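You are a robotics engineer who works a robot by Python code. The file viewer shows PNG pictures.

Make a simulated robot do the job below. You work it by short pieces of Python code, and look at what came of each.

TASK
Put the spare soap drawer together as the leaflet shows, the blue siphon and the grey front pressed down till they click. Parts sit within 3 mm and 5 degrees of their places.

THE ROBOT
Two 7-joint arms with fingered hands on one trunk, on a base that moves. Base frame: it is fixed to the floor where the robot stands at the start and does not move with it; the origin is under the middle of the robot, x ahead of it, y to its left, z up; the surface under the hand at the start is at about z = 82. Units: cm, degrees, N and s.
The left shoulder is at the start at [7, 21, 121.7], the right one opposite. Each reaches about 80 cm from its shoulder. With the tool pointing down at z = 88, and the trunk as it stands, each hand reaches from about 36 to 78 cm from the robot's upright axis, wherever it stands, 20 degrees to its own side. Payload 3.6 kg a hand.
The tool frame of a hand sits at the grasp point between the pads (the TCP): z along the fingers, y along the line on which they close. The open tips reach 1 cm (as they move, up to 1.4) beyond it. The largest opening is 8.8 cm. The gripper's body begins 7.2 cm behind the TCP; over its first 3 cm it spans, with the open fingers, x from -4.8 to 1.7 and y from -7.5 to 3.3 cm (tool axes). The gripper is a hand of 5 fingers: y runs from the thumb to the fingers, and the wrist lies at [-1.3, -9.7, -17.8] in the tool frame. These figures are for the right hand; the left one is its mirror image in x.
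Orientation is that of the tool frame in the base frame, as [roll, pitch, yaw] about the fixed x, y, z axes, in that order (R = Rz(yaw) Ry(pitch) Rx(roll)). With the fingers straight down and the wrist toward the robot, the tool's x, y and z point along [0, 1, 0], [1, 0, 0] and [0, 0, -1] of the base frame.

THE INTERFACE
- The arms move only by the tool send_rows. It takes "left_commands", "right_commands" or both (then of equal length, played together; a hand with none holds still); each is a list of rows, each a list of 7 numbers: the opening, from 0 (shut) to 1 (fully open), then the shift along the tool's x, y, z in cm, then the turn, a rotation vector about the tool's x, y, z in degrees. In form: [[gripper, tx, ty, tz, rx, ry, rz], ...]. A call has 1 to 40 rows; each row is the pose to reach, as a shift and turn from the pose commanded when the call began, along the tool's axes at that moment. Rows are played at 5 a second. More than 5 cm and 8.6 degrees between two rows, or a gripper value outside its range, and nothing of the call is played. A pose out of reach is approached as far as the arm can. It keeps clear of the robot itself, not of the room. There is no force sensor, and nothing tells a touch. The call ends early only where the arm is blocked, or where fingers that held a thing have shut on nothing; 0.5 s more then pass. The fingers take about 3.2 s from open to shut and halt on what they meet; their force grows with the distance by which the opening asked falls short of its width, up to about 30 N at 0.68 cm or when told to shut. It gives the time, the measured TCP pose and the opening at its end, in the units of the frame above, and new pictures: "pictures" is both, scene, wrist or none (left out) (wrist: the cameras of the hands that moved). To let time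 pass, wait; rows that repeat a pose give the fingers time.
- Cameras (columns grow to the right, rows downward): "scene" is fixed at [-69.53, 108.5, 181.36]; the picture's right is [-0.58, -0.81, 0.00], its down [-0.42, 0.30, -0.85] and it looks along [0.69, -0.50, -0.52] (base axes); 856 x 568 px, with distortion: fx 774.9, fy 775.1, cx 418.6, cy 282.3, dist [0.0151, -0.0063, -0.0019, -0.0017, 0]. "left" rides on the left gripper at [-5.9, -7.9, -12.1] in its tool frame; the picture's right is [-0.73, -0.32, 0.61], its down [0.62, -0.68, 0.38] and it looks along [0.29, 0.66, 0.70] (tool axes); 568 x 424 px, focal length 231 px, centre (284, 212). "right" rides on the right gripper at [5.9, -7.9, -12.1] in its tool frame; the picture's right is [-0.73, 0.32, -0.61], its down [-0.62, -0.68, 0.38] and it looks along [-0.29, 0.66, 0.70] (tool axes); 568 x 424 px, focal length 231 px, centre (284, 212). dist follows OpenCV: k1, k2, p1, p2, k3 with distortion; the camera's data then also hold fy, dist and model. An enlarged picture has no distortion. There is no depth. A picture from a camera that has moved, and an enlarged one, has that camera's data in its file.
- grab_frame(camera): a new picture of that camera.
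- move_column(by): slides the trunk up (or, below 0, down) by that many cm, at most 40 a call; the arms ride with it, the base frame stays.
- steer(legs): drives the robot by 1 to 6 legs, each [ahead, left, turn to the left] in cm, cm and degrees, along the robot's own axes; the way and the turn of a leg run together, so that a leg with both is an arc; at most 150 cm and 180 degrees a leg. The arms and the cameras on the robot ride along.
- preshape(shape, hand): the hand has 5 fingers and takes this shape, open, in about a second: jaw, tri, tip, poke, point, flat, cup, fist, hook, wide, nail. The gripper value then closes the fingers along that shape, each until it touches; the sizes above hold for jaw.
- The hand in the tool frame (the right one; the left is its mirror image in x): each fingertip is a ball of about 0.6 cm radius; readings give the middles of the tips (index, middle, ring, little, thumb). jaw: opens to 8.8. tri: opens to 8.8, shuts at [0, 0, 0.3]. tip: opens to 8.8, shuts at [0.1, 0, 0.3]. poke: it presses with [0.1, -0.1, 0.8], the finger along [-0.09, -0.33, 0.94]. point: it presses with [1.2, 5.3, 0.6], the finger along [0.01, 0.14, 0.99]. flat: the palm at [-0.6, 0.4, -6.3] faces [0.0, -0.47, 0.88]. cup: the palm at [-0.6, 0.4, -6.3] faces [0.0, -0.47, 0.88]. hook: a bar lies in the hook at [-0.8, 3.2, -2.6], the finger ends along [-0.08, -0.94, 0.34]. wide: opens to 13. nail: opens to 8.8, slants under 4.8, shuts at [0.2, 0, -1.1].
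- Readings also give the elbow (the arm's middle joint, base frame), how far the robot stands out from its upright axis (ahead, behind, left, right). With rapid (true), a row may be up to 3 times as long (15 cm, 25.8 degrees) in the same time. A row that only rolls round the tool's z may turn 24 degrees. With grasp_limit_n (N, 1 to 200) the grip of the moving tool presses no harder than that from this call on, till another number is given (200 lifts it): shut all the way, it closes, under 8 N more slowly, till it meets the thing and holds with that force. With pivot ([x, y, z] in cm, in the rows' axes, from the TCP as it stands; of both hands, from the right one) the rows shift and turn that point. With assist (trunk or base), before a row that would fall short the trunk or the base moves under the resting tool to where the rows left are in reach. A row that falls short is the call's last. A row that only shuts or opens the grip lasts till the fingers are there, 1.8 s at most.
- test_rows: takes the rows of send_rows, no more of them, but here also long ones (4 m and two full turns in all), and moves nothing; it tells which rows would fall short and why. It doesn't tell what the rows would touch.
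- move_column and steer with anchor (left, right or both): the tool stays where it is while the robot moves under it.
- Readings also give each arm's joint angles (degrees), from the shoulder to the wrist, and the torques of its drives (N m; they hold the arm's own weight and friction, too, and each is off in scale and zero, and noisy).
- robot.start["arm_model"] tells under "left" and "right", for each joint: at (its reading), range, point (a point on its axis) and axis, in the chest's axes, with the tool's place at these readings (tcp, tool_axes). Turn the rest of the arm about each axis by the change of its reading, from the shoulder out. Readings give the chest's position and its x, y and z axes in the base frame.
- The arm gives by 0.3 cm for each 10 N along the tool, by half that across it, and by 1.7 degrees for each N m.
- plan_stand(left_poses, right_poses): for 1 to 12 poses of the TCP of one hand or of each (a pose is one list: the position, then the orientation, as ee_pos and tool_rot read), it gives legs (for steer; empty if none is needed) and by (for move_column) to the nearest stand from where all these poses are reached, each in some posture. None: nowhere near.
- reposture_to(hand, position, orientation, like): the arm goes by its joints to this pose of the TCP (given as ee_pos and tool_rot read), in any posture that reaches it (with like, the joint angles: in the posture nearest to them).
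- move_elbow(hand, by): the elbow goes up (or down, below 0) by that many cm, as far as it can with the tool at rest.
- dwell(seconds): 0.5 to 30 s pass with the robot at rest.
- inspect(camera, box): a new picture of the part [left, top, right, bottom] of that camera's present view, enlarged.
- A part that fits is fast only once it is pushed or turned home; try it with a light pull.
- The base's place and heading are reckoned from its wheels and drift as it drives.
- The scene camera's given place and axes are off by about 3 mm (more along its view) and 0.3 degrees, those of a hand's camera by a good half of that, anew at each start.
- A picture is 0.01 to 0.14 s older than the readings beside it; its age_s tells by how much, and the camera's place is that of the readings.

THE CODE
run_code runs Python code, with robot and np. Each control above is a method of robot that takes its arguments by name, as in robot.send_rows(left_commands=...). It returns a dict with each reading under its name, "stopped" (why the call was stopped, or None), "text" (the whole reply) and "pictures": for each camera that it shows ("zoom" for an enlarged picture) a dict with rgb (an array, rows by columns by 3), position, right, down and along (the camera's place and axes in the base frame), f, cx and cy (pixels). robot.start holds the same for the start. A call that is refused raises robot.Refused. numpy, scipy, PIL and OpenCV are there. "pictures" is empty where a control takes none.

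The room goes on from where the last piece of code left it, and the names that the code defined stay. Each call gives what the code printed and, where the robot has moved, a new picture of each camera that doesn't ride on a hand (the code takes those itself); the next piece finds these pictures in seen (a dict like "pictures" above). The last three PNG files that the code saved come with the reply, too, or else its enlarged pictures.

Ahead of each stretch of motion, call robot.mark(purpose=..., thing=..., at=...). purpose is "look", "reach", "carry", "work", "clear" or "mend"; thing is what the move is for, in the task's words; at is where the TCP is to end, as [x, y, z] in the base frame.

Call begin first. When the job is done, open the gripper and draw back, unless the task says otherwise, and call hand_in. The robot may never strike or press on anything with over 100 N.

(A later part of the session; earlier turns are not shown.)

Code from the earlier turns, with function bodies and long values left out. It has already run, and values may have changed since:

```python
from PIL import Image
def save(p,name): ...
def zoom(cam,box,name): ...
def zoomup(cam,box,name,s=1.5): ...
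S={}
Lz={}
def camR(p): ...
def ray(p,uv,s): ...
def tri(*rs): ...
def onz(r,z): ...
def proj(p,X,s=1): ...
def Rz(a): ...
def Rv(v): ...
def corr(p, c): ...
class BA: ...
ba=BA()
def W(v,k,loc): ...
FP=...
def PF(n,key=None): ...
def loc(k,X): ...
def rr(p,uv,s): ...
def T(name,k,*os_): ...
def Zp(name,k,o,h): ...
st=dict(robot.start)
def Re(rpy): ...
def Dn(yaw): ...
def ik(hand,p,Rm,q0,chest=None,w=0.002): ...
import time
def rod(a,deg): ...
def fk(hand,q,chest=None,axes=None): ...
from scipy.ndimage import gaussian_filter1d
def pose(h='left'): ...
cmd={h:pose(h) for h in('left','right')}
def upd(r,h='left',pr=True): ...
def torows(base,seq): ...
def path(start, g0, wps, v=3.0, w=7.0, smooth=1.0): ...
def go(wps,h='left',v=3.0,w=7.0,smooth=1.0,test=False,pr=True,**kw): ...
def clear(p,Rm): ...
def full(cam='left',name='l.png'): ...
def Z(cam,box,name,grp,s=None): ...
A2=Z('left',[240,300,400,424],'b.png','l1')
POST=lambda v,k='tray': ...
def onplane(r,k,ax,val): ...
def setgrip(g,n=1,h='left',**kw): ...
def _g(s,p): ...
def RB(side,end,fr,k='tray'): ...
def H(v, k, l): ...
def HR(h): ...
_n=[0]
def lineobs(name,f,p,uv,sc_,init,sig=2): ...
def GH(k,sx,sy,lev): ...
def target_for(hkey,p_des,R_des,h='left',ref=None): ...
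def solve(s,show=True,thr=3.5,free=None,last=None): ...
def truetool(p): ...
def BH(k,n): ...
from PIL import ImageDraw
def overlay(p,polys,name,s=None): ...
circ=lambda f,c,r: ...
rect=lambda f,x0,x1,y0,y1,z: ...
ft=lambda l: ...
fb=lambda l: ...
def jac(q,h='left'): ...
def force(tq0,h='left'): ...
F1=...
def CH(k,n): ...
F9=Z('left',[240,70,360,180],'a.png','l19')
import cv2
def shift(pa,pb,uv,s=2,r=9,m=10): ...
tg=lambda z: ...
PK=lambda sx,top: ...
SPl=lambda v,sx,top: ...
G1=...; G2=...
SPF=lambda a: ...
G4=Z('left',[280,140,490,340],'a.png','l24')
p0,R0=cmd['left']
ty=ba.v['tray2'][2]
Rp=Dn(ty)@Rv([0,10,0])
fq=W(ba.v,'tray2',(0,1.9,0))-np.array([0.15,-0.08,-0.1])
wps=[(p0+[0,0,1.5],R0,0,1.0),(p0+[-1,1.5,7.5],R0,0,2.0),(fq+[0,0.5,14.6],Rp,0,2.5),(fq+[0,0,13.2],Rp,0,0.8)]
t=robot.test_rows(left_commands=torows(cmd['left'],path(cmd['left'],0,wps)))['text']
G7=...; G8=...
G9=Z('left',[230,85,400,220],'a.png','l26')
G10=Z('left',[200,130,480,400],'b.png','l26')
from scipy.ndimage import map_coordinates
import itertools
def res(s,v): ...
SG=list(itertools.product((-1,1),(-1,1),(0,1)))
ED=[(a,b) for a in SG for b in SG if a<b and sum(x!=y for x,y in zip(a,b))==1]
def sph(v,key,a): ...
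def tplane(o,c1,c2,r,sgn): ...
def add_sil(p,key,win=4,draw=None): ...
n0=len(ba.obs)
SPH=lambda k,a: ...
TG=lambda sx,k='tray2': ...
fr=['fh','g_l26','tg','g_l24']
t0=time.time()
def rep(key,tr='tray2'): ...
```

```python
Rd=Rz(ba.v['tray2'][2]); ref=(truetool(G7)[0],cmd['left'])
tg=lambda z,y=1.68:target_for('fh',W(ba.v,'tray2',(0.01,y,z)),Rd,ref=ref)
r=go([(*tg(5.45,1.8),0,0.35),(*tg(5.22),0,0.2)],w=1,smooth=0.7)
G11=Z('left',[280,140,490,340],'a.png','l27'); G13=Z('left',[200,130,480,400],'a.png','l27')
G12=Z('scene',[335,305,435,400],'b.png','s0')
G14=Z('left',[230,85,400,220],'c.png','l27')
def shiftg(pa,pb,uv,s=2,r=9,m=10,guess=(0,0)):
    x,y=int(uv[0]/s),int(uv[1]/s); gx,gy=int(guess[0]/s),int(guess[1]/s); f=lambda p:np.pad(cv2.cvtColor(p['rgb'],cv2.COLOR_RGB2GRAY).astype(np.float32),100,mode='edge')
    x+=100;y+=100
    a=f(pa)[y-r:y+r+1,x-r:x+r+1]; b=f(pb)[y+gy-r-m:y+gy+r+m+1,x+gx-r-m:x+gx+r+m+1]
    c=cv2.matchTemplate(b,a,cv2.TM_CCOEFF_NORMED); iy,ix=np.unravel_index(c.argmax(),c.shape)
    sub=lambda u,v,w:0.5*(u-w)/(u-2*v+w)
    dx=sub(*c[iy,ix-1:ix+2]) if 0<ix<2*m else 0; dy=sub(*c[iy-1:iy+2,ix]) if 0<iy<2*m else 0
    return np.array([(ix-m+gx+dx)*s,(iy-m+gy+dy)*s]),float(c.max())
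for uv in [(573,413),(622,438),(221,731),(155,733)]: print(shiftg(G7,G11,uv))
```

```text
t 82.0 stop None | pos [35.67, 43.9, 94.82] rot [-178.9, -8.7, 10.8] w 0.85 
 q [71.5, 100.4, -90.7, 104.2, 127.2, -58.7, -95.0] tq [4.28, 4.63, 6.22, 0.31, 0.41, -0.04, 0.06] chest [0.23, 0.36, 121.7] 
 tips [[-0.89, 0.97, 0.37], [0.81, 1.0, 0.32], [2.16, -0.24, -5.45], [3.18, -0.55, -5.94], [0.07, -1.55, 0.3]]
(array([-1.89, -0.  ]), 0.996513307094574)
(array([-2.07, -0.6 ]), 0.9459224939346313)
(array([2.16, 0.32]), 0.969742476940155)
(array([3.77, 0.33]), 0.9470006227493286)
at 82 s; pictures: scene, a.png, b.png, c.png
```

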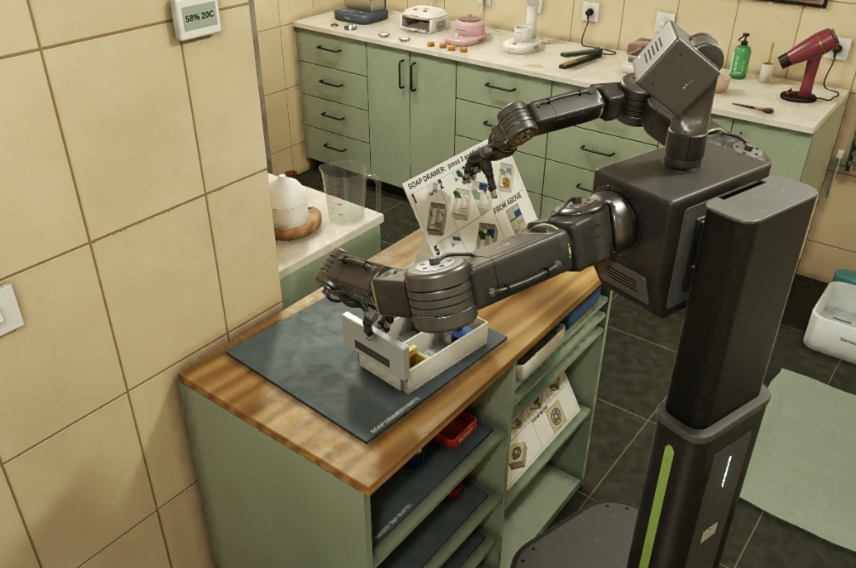

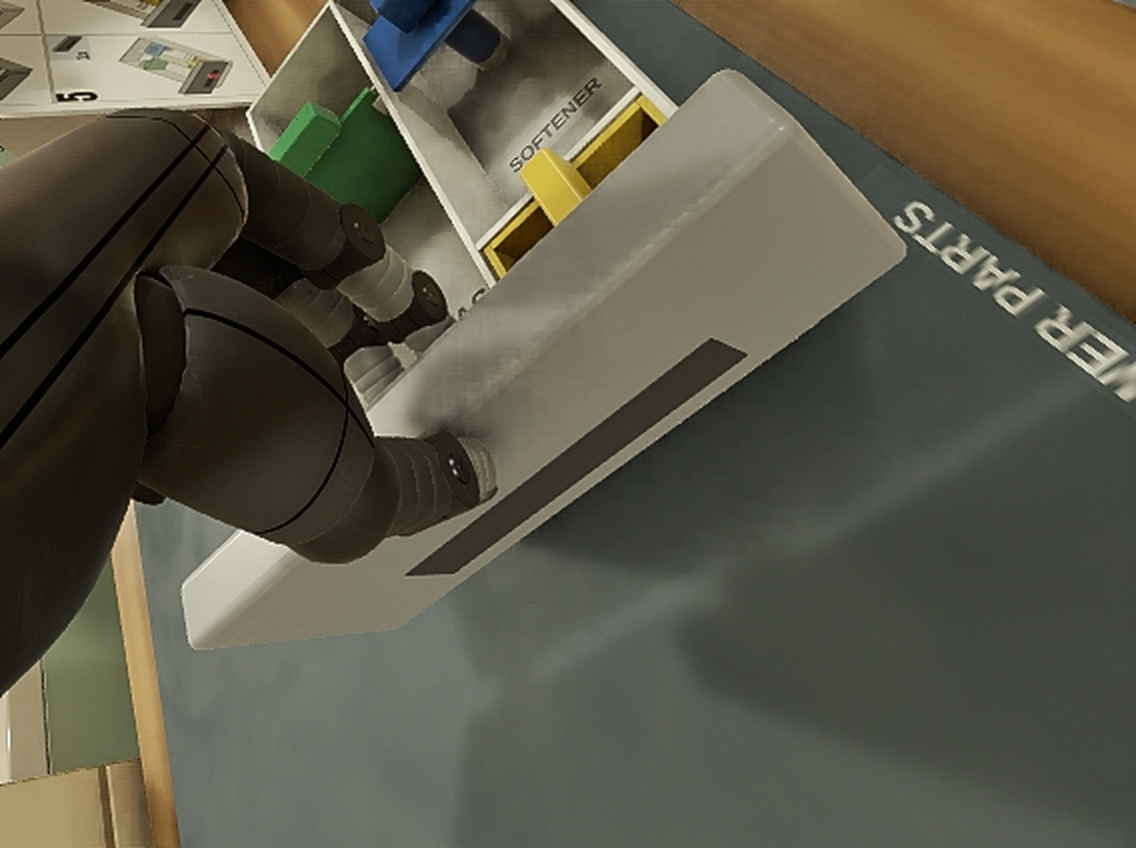

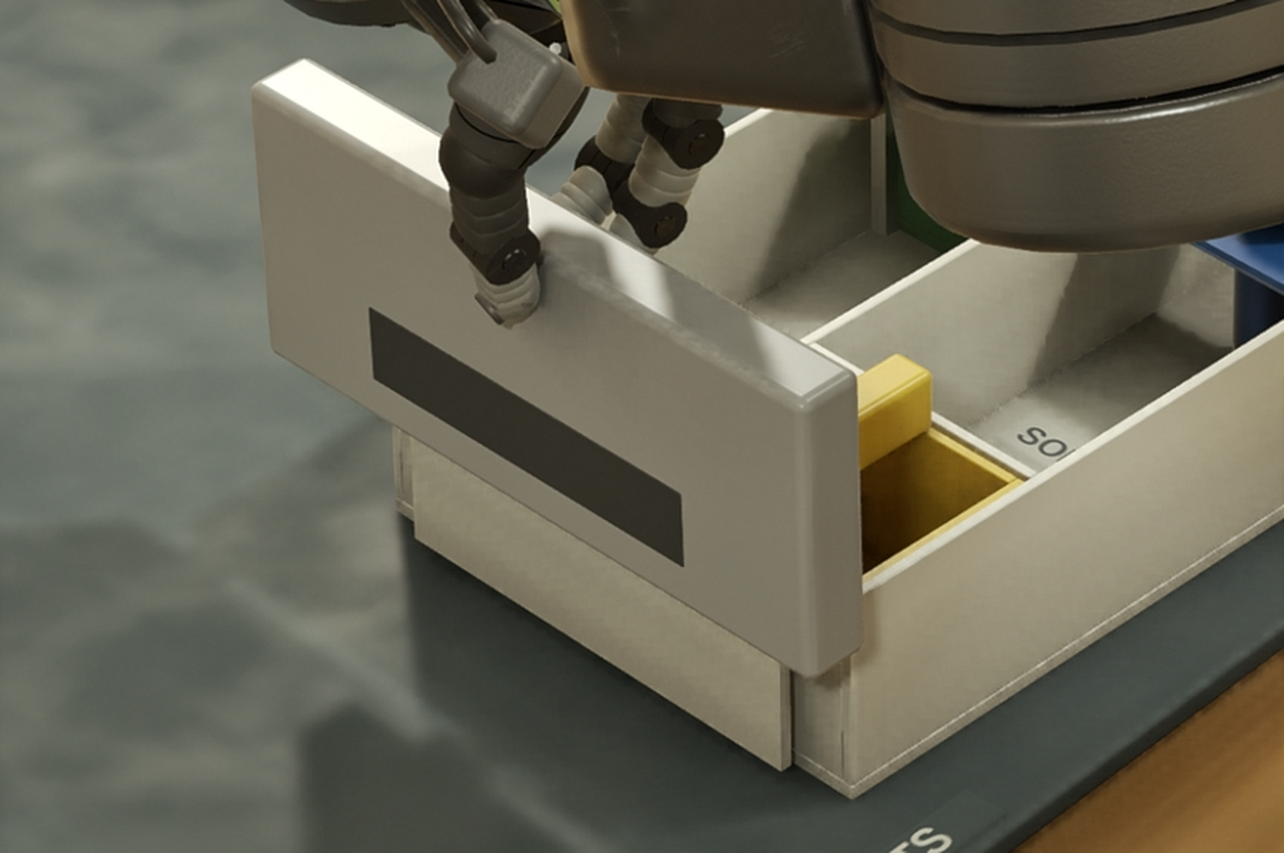

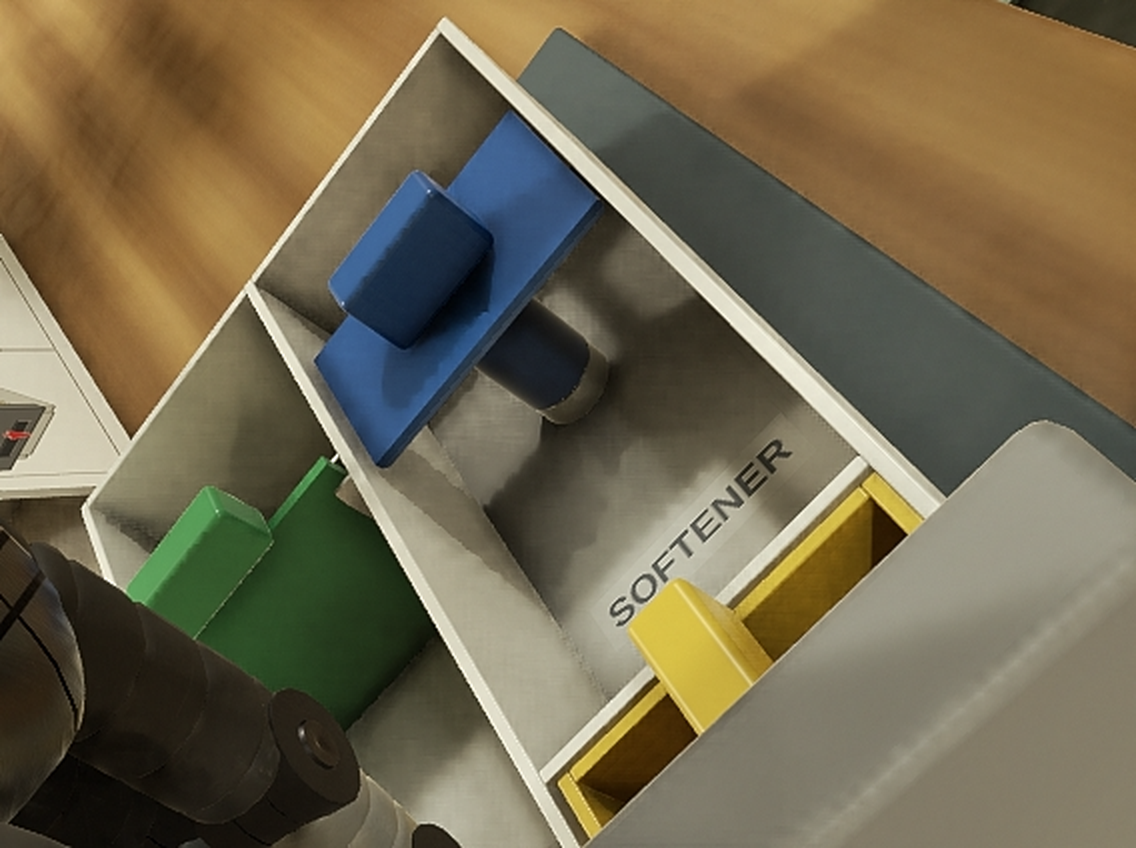

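```python
def fit_front(key,init,PL,PW,PS,trayobs,spS,tr='tray2'):
    n0=len(ba.obs); ba.ufix=_n[0]; ba.cust=[]
    ba.add(key,init)
    for a,uv in [((-1,1),(573,413)),((-1,0),(622,438)),((1,0),(221,731)),((1,1),(155,733))]:
        d,c=shiftg(G7,PL,uv); ba.pt('sp',SPH(key,a),PL,np.array(uv)+d,2)
    for a,uv in spS: ba.pt('sp',SPH(key,a),PS,uv,1.5)
    for k,p,uv,s_ in trayobs: ba.pt(k,PF(k,tr),p,uv,s_)
    fr=[key,'g_'+PL['grp']]; ba.solve(show=[],free=fr,last=n0)
    for p in (PL,PW,PS): add_sil(p,key,4)
    ba.solve(show=fr,free=fr,last=n0); rep(key,tr)
fit_front('fh2',list(W(ba.v,'tray2',(0,1.68,5.2)))+[10.2,0,0],G11,G13,G12,
 [('T4',G14,(444,16),2),('Tc',G14,(249,284),2),('T3',G14,(82,509),2),('Tinr',G14,(540,772),2),('Tin2',G14,(872,468),2)],
 [((1,1),(368,307)),((1,0),(373,378)),((-1,1),(682,494)),((-1,0),(684,568))])
```

```text
rms 0.36134622120334986
  res Tin2 l27 [-1.75 -3.46]
rms 0.6364206380222182
fh2 [35.68 44.28 87.95 10.16 -0.55  0.51] +- [0.03 0.02 0.03 0.08 0.17 0.1 ]
g_l27 [ 0.04  0.03  0.09  0.06 -0.01 -0.07] +- [0.03 0.03 0.05 0.07 0.08 0.07]
-1 lip outer [-6.05  0.04  5.27] back face [-6.03  0.71  5.27] lip top [-5.98  0.09 10.57]
1 lip outer [6.03 0.03 5.17] back face [6.05 0.71 5.16] lip top [ 6.1   0.09 10.47]
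at 82 s; pictures: none, as the robot has not moved
```

```python
ref=(truetool(G11)[0],cmd['left'])
tg=lambda z,y=1.65:target_for('fh2',W(ba.v,'tray2',(0.01,y,z)),Rd,ref=ref)
tq0=np.array(st['left_joint torques'])
r=go([(*tg(5.05),0,0.2),(*tg(3.9),0,0.3)],w=1,smooth=0.7); force(tq0); print(cmd['left'][0])
G15=Z('left',[280,140,490,340],'a.png','l28'); G16=Z('left',[200,130,480,400],'a.png','l28')
G17=Z('scene',[335,305,435,400],'b.png','s0')
G18=Z('left',[220,75,400,220],'c.png','l28')
for uv in [(573,413),(622,438),(221,731),(155,733)]: print(shiftg(G7,G15,uv))
```

```text
t 83.6 stop None | pos [35.5, 44.02, 93.53] rot [-178.5, -9.0, 10.8] w 0.92 
 q [70.6, 99.8, -91.8, 103.9, 127.0, -56.7, -96.2] tq [4.18, 3.98, 5.8, -0.06, 0.33, 0.05, 0.06] chest [0.23, 0.36, 121.7] 
 tips [[-0.89, 0.97, 0.37], [0.81, 1.0, 0.32], [2.16, -0.24, -5.45], [3.18, -0.55, -5.94], [0.07, -1.55, 0.3]]
force by the hand [ 0.58 -0.03 -1.53]
[35.48 44.06 93.54]
(array([-3.4 ,  1.14]), 0.9608293771743774)
(array([-3.95, -0.35]), 0.9625148773193359)
(array([-2.  , -2.18]), 0.9703779816627502)
(array([ 0.41, -1.76]), 0.9817872047424316)
at 84 s; pictures: scene, a.png, b.png, c.png
```

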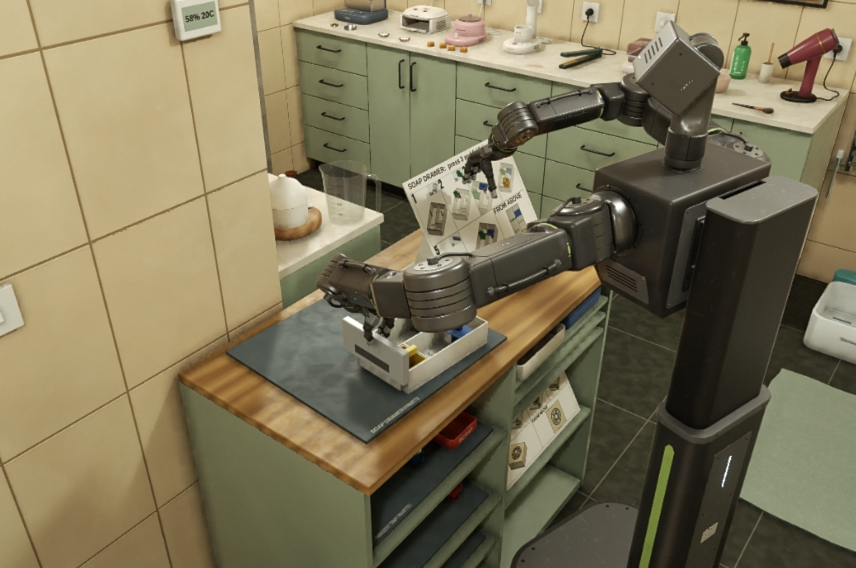

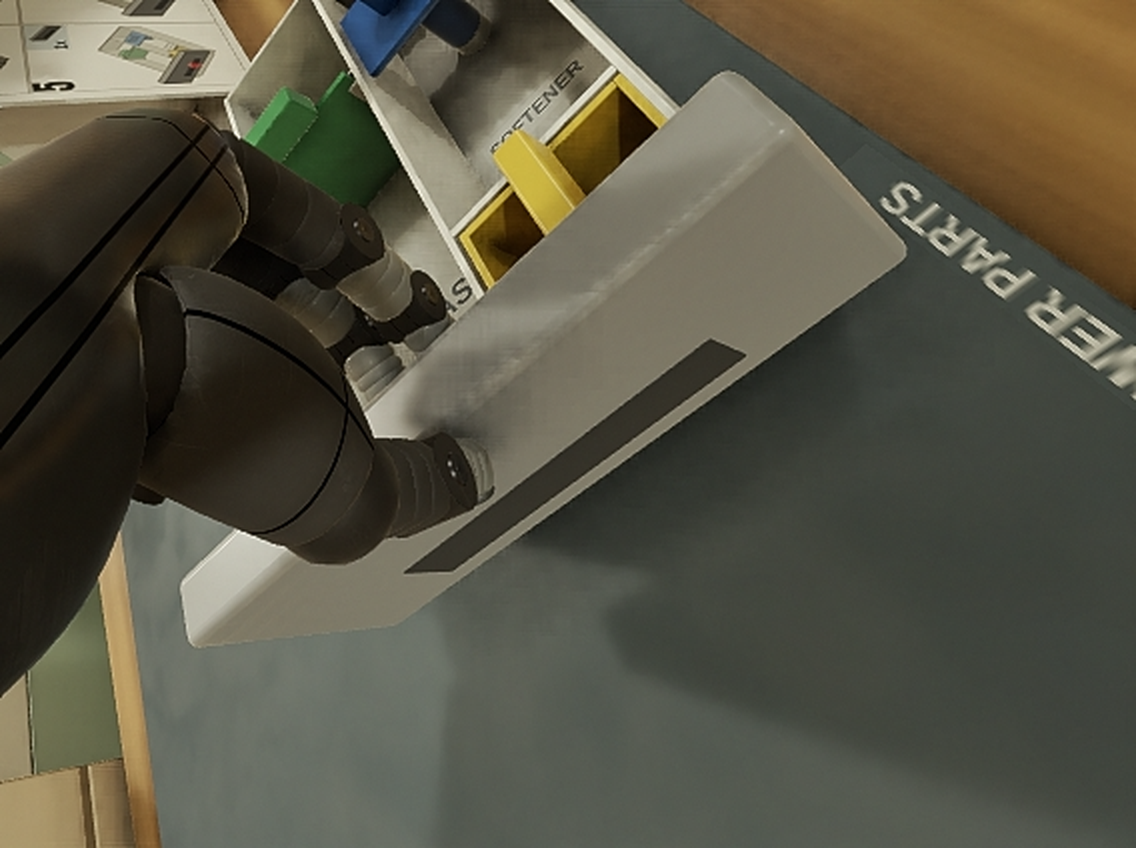

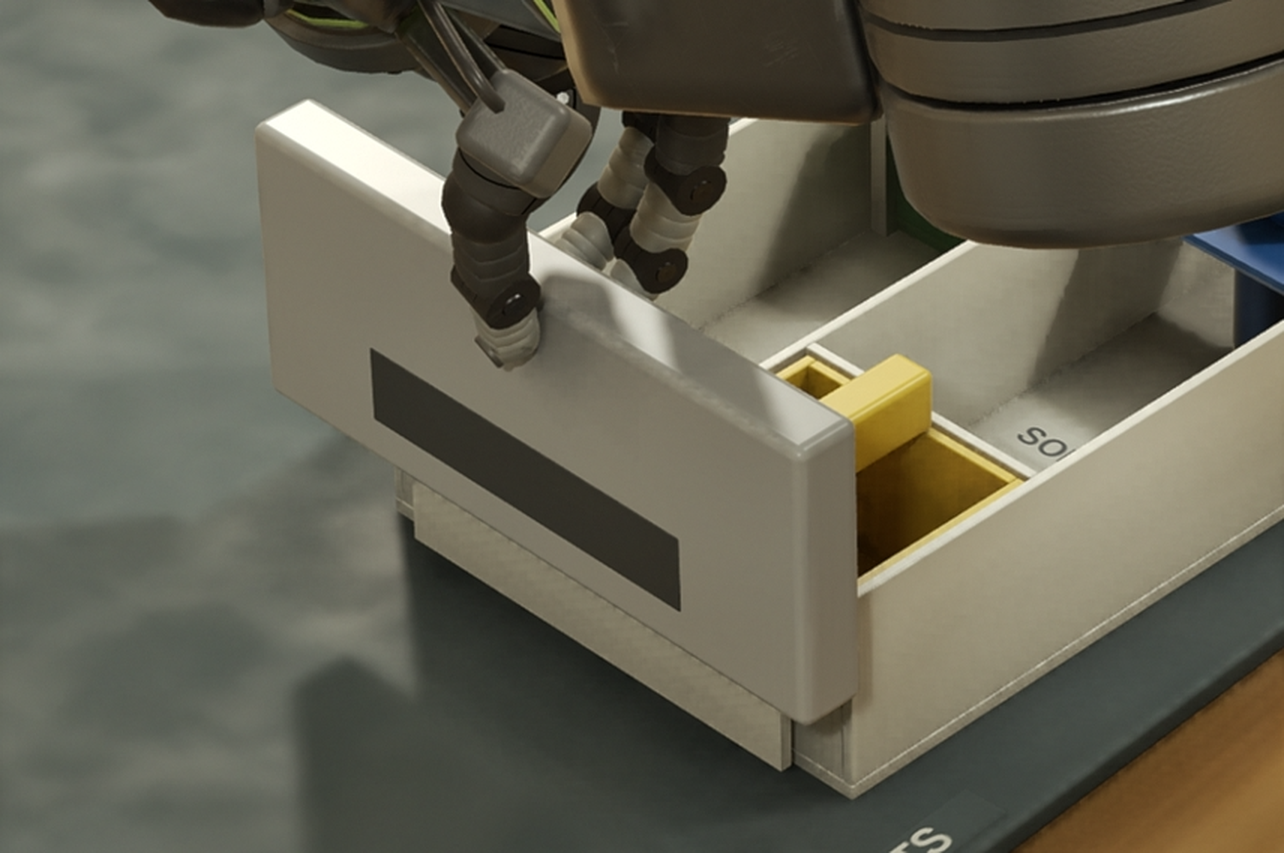

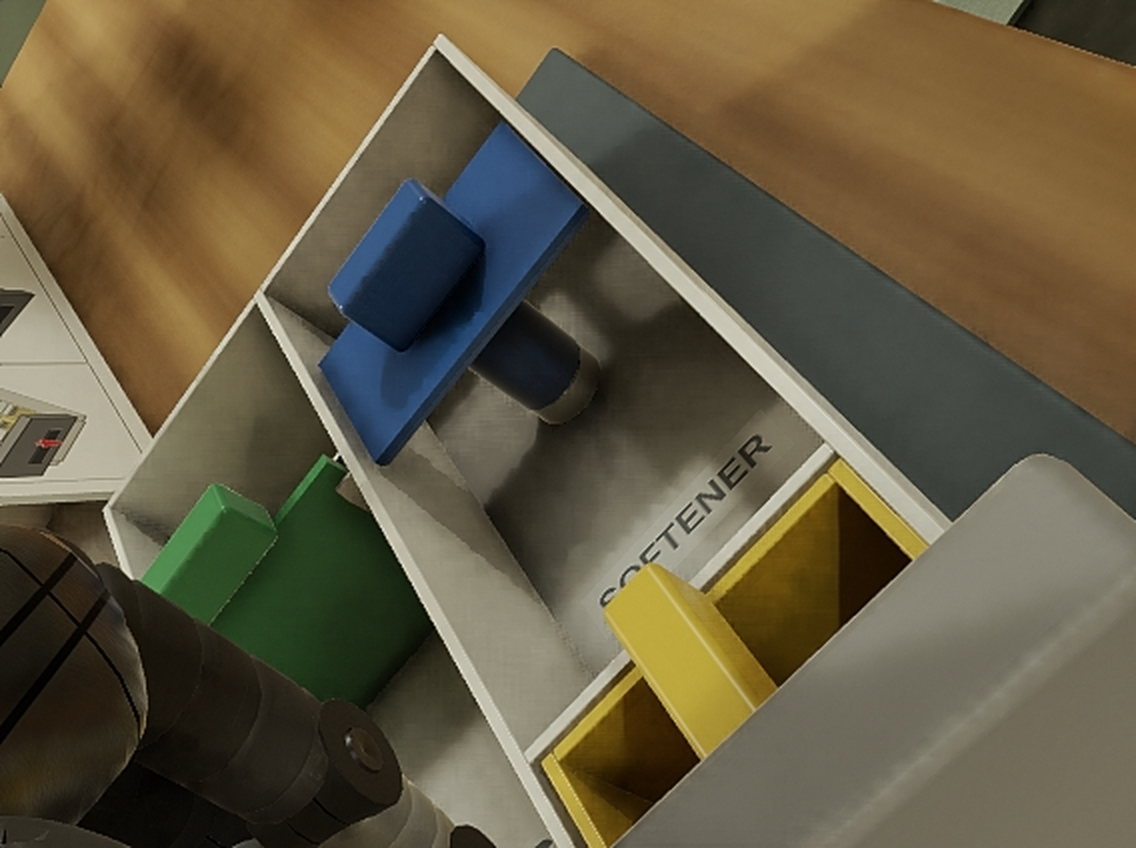

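```python
fit_front('fh3',list(W(ba.v,'tray2',(0,1.65,3.9)))+[10.2,0,0],G15,G16,G17,
 [('T4',G18,(440,33),2),('Tc',G18,(257,294),2),('T3',G18,(103,510),2),('Tinr',G18,(526,753),2),('Tin2',G18,(836,455),2)],
 [((1,1),(370,347)),((1,0),(374,417)),((-1,1),(679,539)),((-1,0),(681,613))])
ys=[loc('tray2',H(ba.v,'fh3',(sx*6.04,ba.v['pk'][1],0))) for sx in(-1,1)]
if all(y[1]<0.2 and y[2]<4.3 for y in ys):
    robot.mark(purpose='work',thing='grey front',at=list(map(float,tg(0.2)[0])))
    r=go([(*tg(1.0),0,0.55),(*tg(0.1),0,0.3)],w=1,smooth=0.7); force(tq0); print(cmd['left'][0])
    G19=Z('left',[200,130,480,400],'a.png','l29')
    G20=Z('scene',[335,305,435,400],'b.png','s0')
```

```text
rms 0.4095209159883046
  res Tin2 l28 [-0.95 -3.86]
rms 0.6991199961960222
fh3 [35.71 44.34 86.78  9.72 -0.32  0.22] +- [0.04 0.02 0.03 0.07 0.17 0.1 ]
g_l28 [ 0.04  0.02 -0.02  0.11 -0.02  0.05] +- [0.03 0.03 0.05 0.07 0.08 0.07]
-1 lip outer [-6.03  0.14  4.07] back face [-5.99  0.81  4.06] lip top [-5.98  0.17  9.37]
1 lip outer [6.05 0.04 4.02] back face [6.08 0.71 4.02] lip top [6.1  0.07 9.32]
t 86.0 stop None | pos [35.55, 43.85, 89.59] rot [-178.2, -9.2, 10.7] w 0.94 
 q [67.8, 96.9, -95.7, 101.4, 128.6, -51.0, -100.8] tq [4.17, 4.24, 5.1, -0.31, 0.28, 0.16, -0.05] chest [0.19, 0.33, 121.7] 
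 tips [[-0.89, 0.97, 0.37], [0.81, 1.0, 0.32], [2.16, -0.24, -5.45], [3.18, -0.55, -5.94], [0.07, -1.55, 0.3]]
force by the hand [ 1.3  -0.01 -3.61]
[35.48 44.06 89.74]
at 86 s; pictures: scene, a.png, b.png
```

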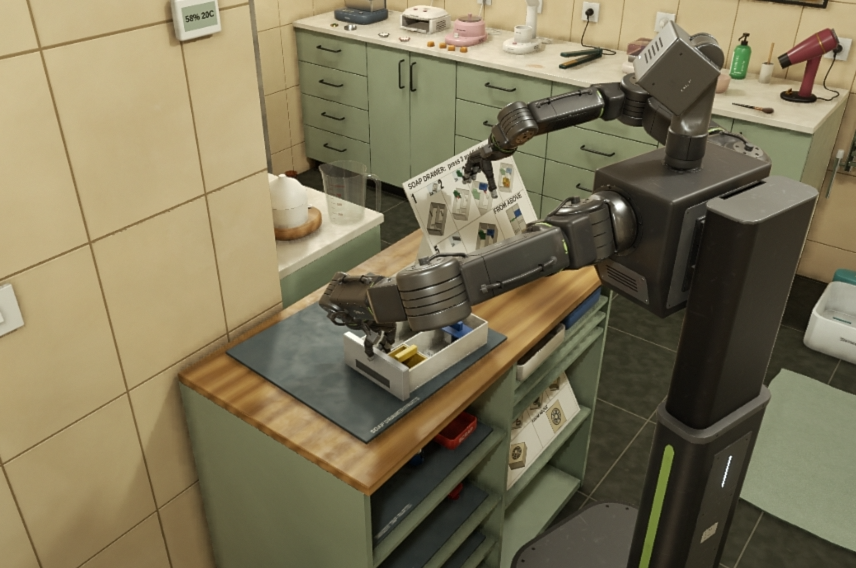

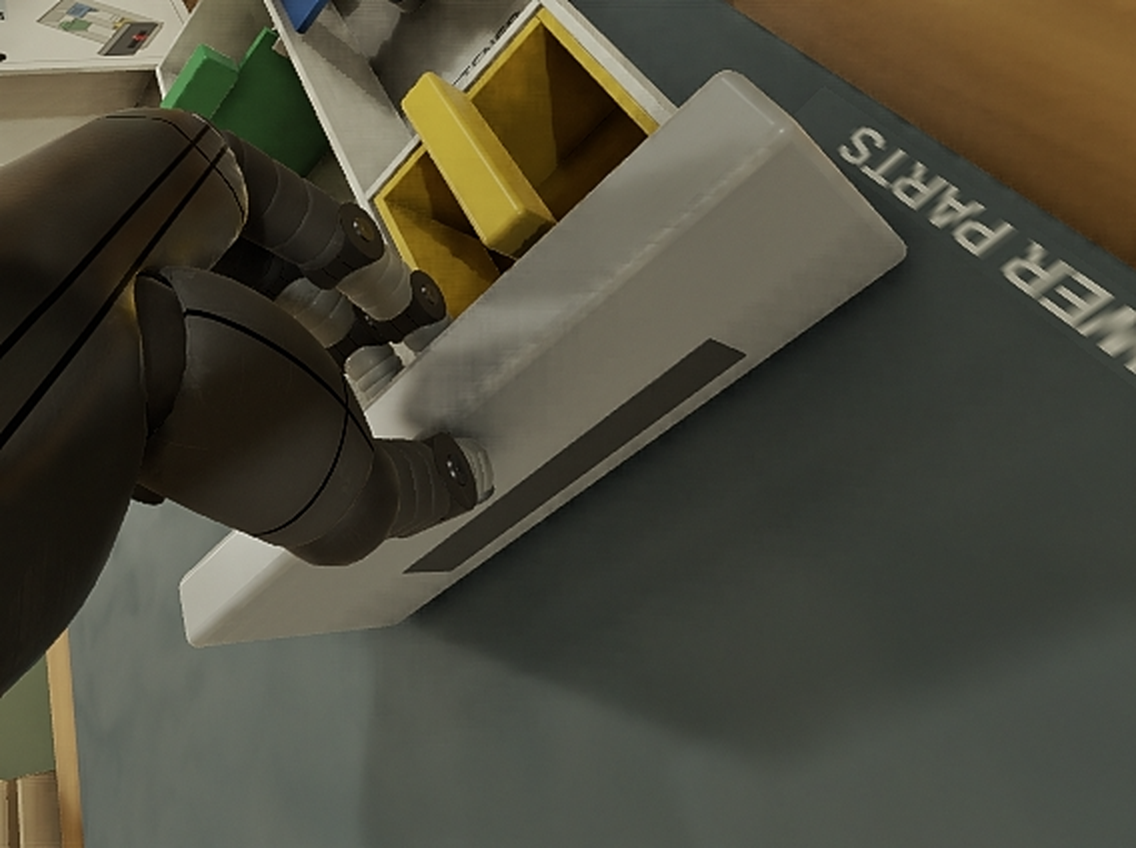

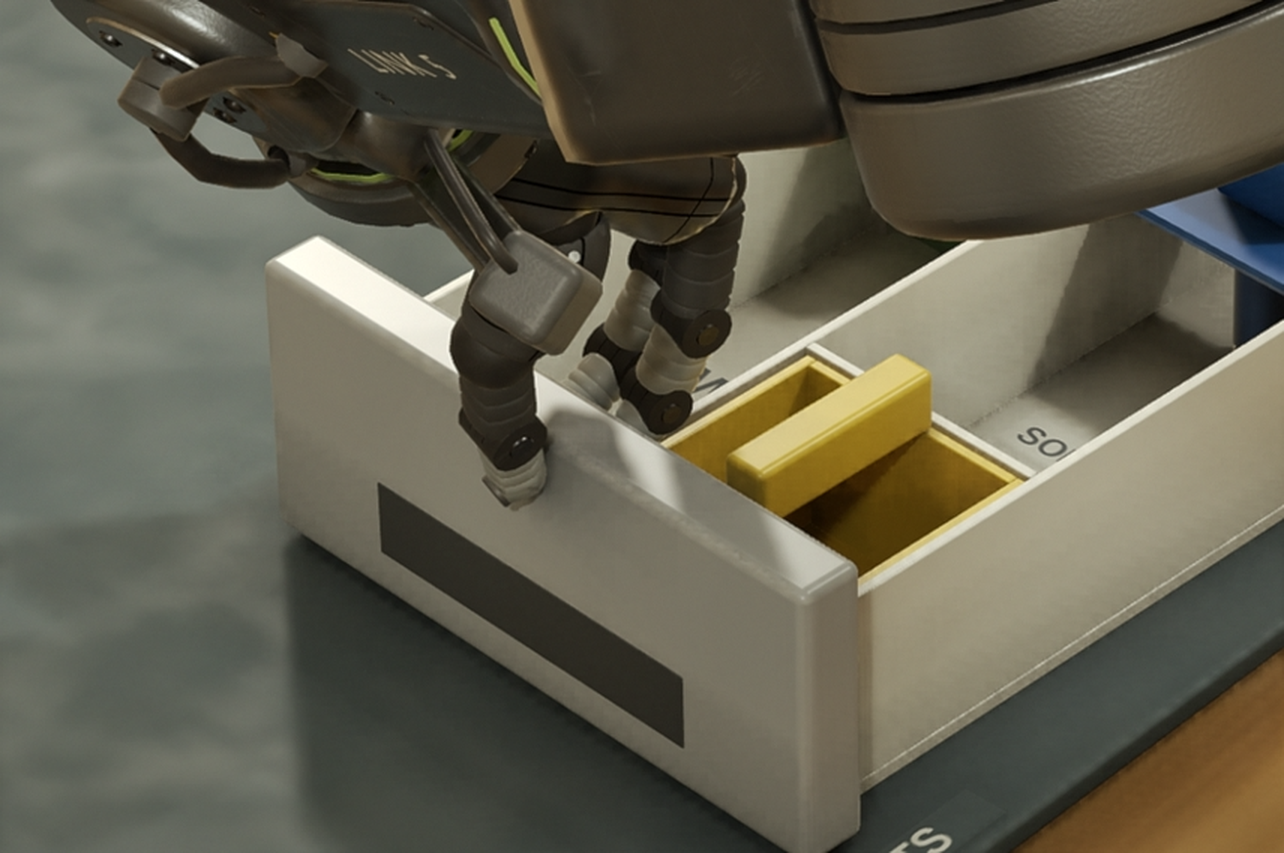

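```python
def stripe_h(P):
    out=[]
    for uv,top in [((377,482),1),((381,551),0),((683,678),1),((684,748),0)]:
        d,c=shiftg(G20,P,uv,1.5,9,14); l=onplane(rr(P,np.array(uv)+d,1.5),'tray2',1,1.65+0.905); out.append((round(l[0],2),round(l[2]-ba.v['sp'][2 if top else 1],2)))
    print('stripe x / front bottom z',np.array(out).tolist())
stripe_h(G20)
r=go([(*tg(-0.3),0,0.2)],smooth=0.5,grasp_limit_n=16); force(tq0)
G21=Z('scene',[335,305,435,400],'a.png','s0'); stripe_h(G21)
r=go([(*tg(-0.65),0,0.2)],smooth=0.5); force(tq0)
G22=Z('scene',[335,305,435,400],'b.png','s0'); stripe_h(G22)
G23=Z('scene',[340,290,500,410],'c.png','s0')
```

```text
stripe x / front bottom z [[5.08, 0.3], [5.08, 0.3], [-4.89, 0.23], [-4.86, 0.23]]
t 86.9 stop None | pos [35.54, 43.95, 89.57] rot [-178.4, -9.4, 10.7] w 1.02 
 q [67.6, 96.6, -95.9, 101.1, 128.9, -50.7, -101.3] tq [2.72, 3.42, 3.53, -0.46, -0.14, 0.21, -0.06] chest [0.06, 0.18, 121.58] 
 tips [[-0.63, 0.89, 0.4], [0.7, 0.89, 0.23], [2.16, -0.24, -5.45], [3.18, -0.55, -5.94], [0.11, -1.65, 0.14]]
force by the hand [ 1.77 -0.14 -9.43]
stripe x / front bottom z [[5.04, 0.21], [5.03, 0.22], [-4.89, 0.13], [-4.88, 0.12]]
t 88.0 stop None | pos [35.59, 43.78, 89.56] rot [-178.4, -9.4, 10.8] w 1.02 
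 q [67.5, 96.5, -96.0, 100.9, 129.1, -50.6, -101.4] tq [1.23, 2.47, 1.49, -0.69, -0.66, 0.24, -0.16] chest [0.18, 0.06, 121.62] 
 tips [[-0.62, 0.78, 0.3], [0.7, 0.89, 0.23], [2.16, -0.24, -5.45], [3.18, -0.55, -5.94], [0.08, -1.65, 0.23]]
force by the hand [  2.38  -0.2  -16.65]
stripe x / front bottom z [[5.04, 0.22], [5.05, 0.22], [-4.89, 0.13], [-4.87, 0.12]]
at 88 s; pictures: scene, a.png, b.png, c.png
```

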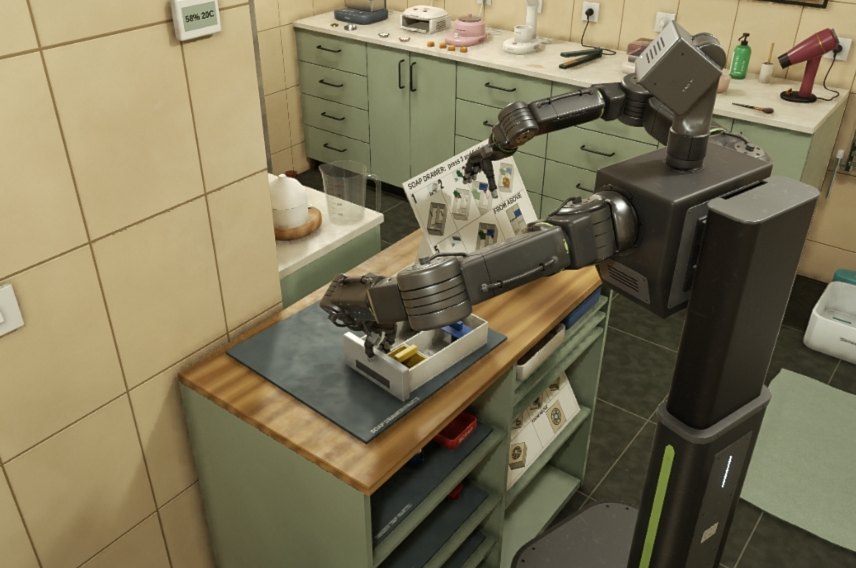

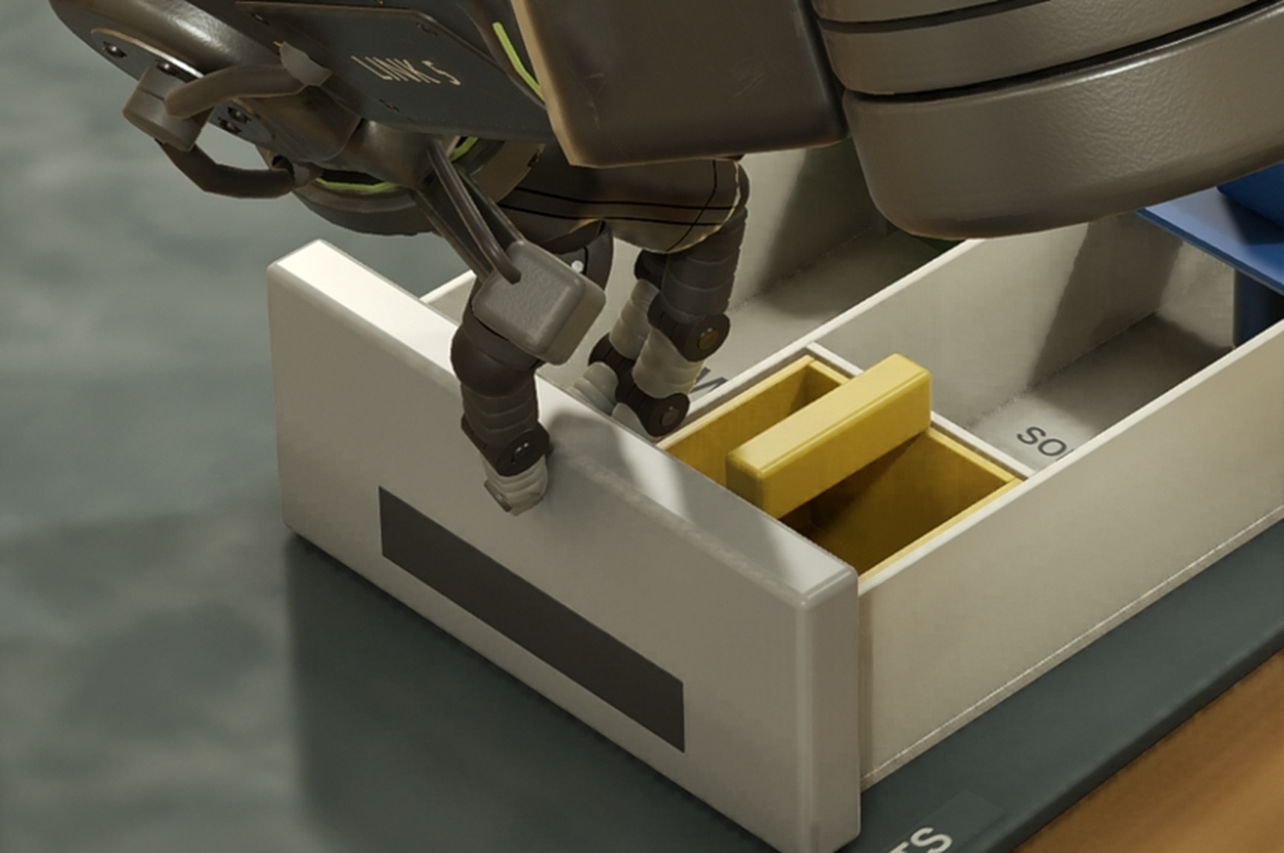

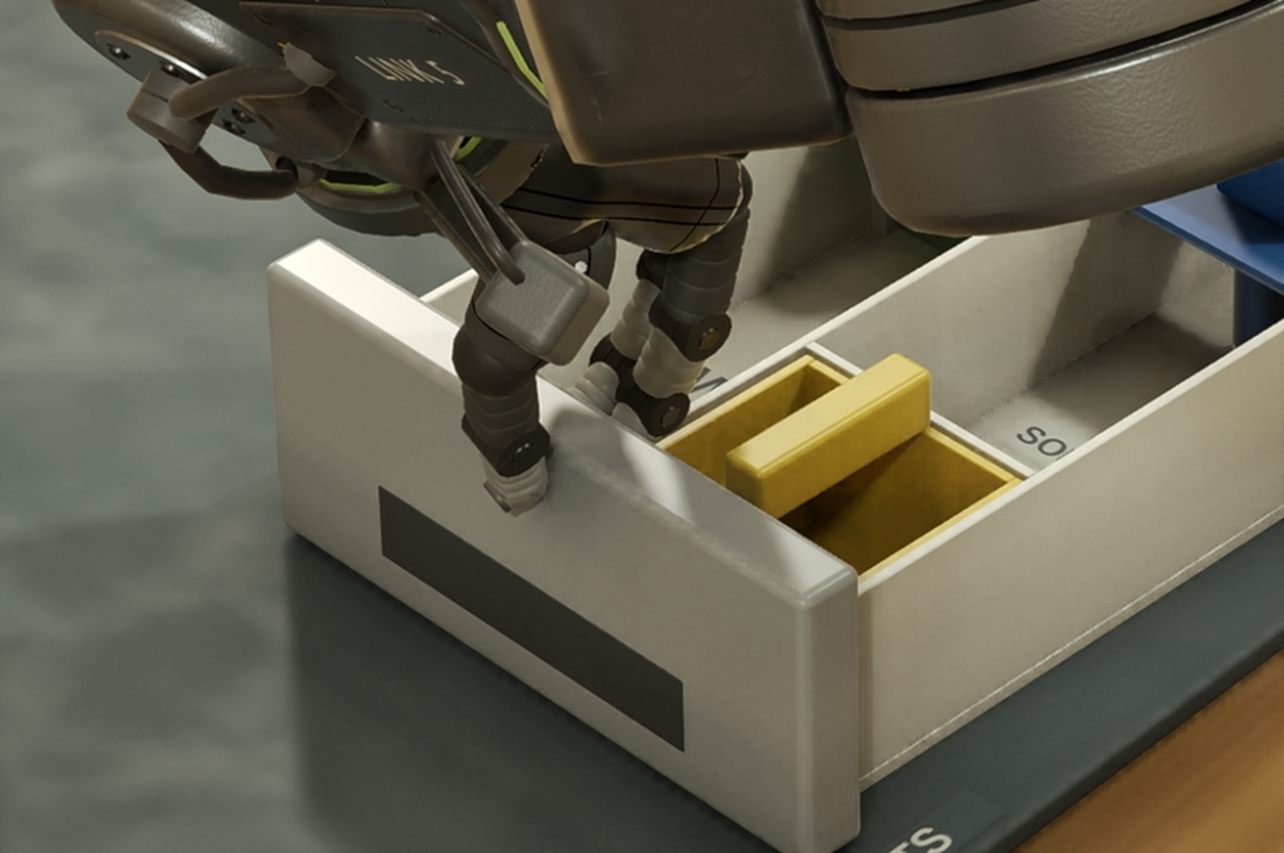

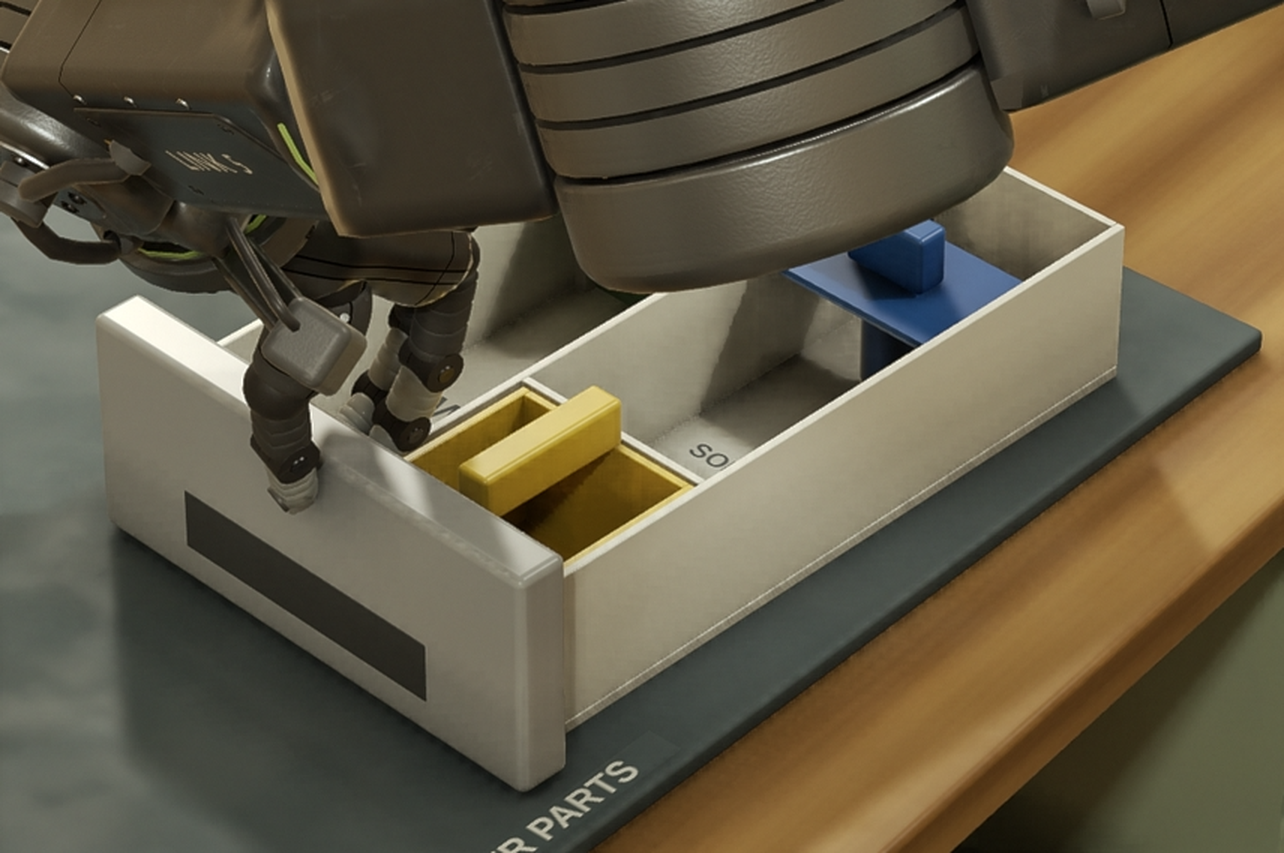

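```python
r=go([(*tg(0.6),0,0.35)],smooth=0.6); force(tq0)
G24=Z('scene',[335,305,435,400],'b.png','s0'); stripe_h(G24)
for n,uv in [('tray Tin',(812,345)),('tray Tin2',(1030,478)),('cup bar',(897,356)),('stripe',(684,752)),('stripe',(379,487))]: print(n,shiftg(G22,G24,uv,1.5,9,14))
```

```text
t 89.5 stop None | pos [35.6, 43.86, 90.09] rot [-178.1, -9.3, 10.7] w 0.99 
 q [67.7, 97.3, -95.0, 101.9, 128.3, -51.4, -100.3] tq [5.97, 6.15, 6.62, -0.09, 0.45, -0.02, 0.0] chest [0.25, 0.21, 121.58] 
 tips [[-0.52, 0.87, 0.39], [0.7, 0.89, 0.23], [2.16, -0.24, -5.45], [3.18, -0.55, -5.94], [0.18, -1.61, 0.22]]
force by the hand [-0.42  1.47  3.1 ]
stripe x / front bottom z [[5.13, 0.65], [5.15, 0.63], [-4.78, 0.53], [-4.74, 0.5]]
tray Tin (array([ -1.07, -11.99]), 0.9891592264175415)
tray Tin2 (array([ -1.42, -11.88]), 0.9823370575904846)
cup bar (array([ -0.59, -12.55]), 0.9855035543441772)
stripe (array([ -4.41, -16.22]), 0.9856623411178589)
stripe (array([ -2.87, -16.75]), 0.9950516819953918)
at 90 s; pictures: scene, b.png
```

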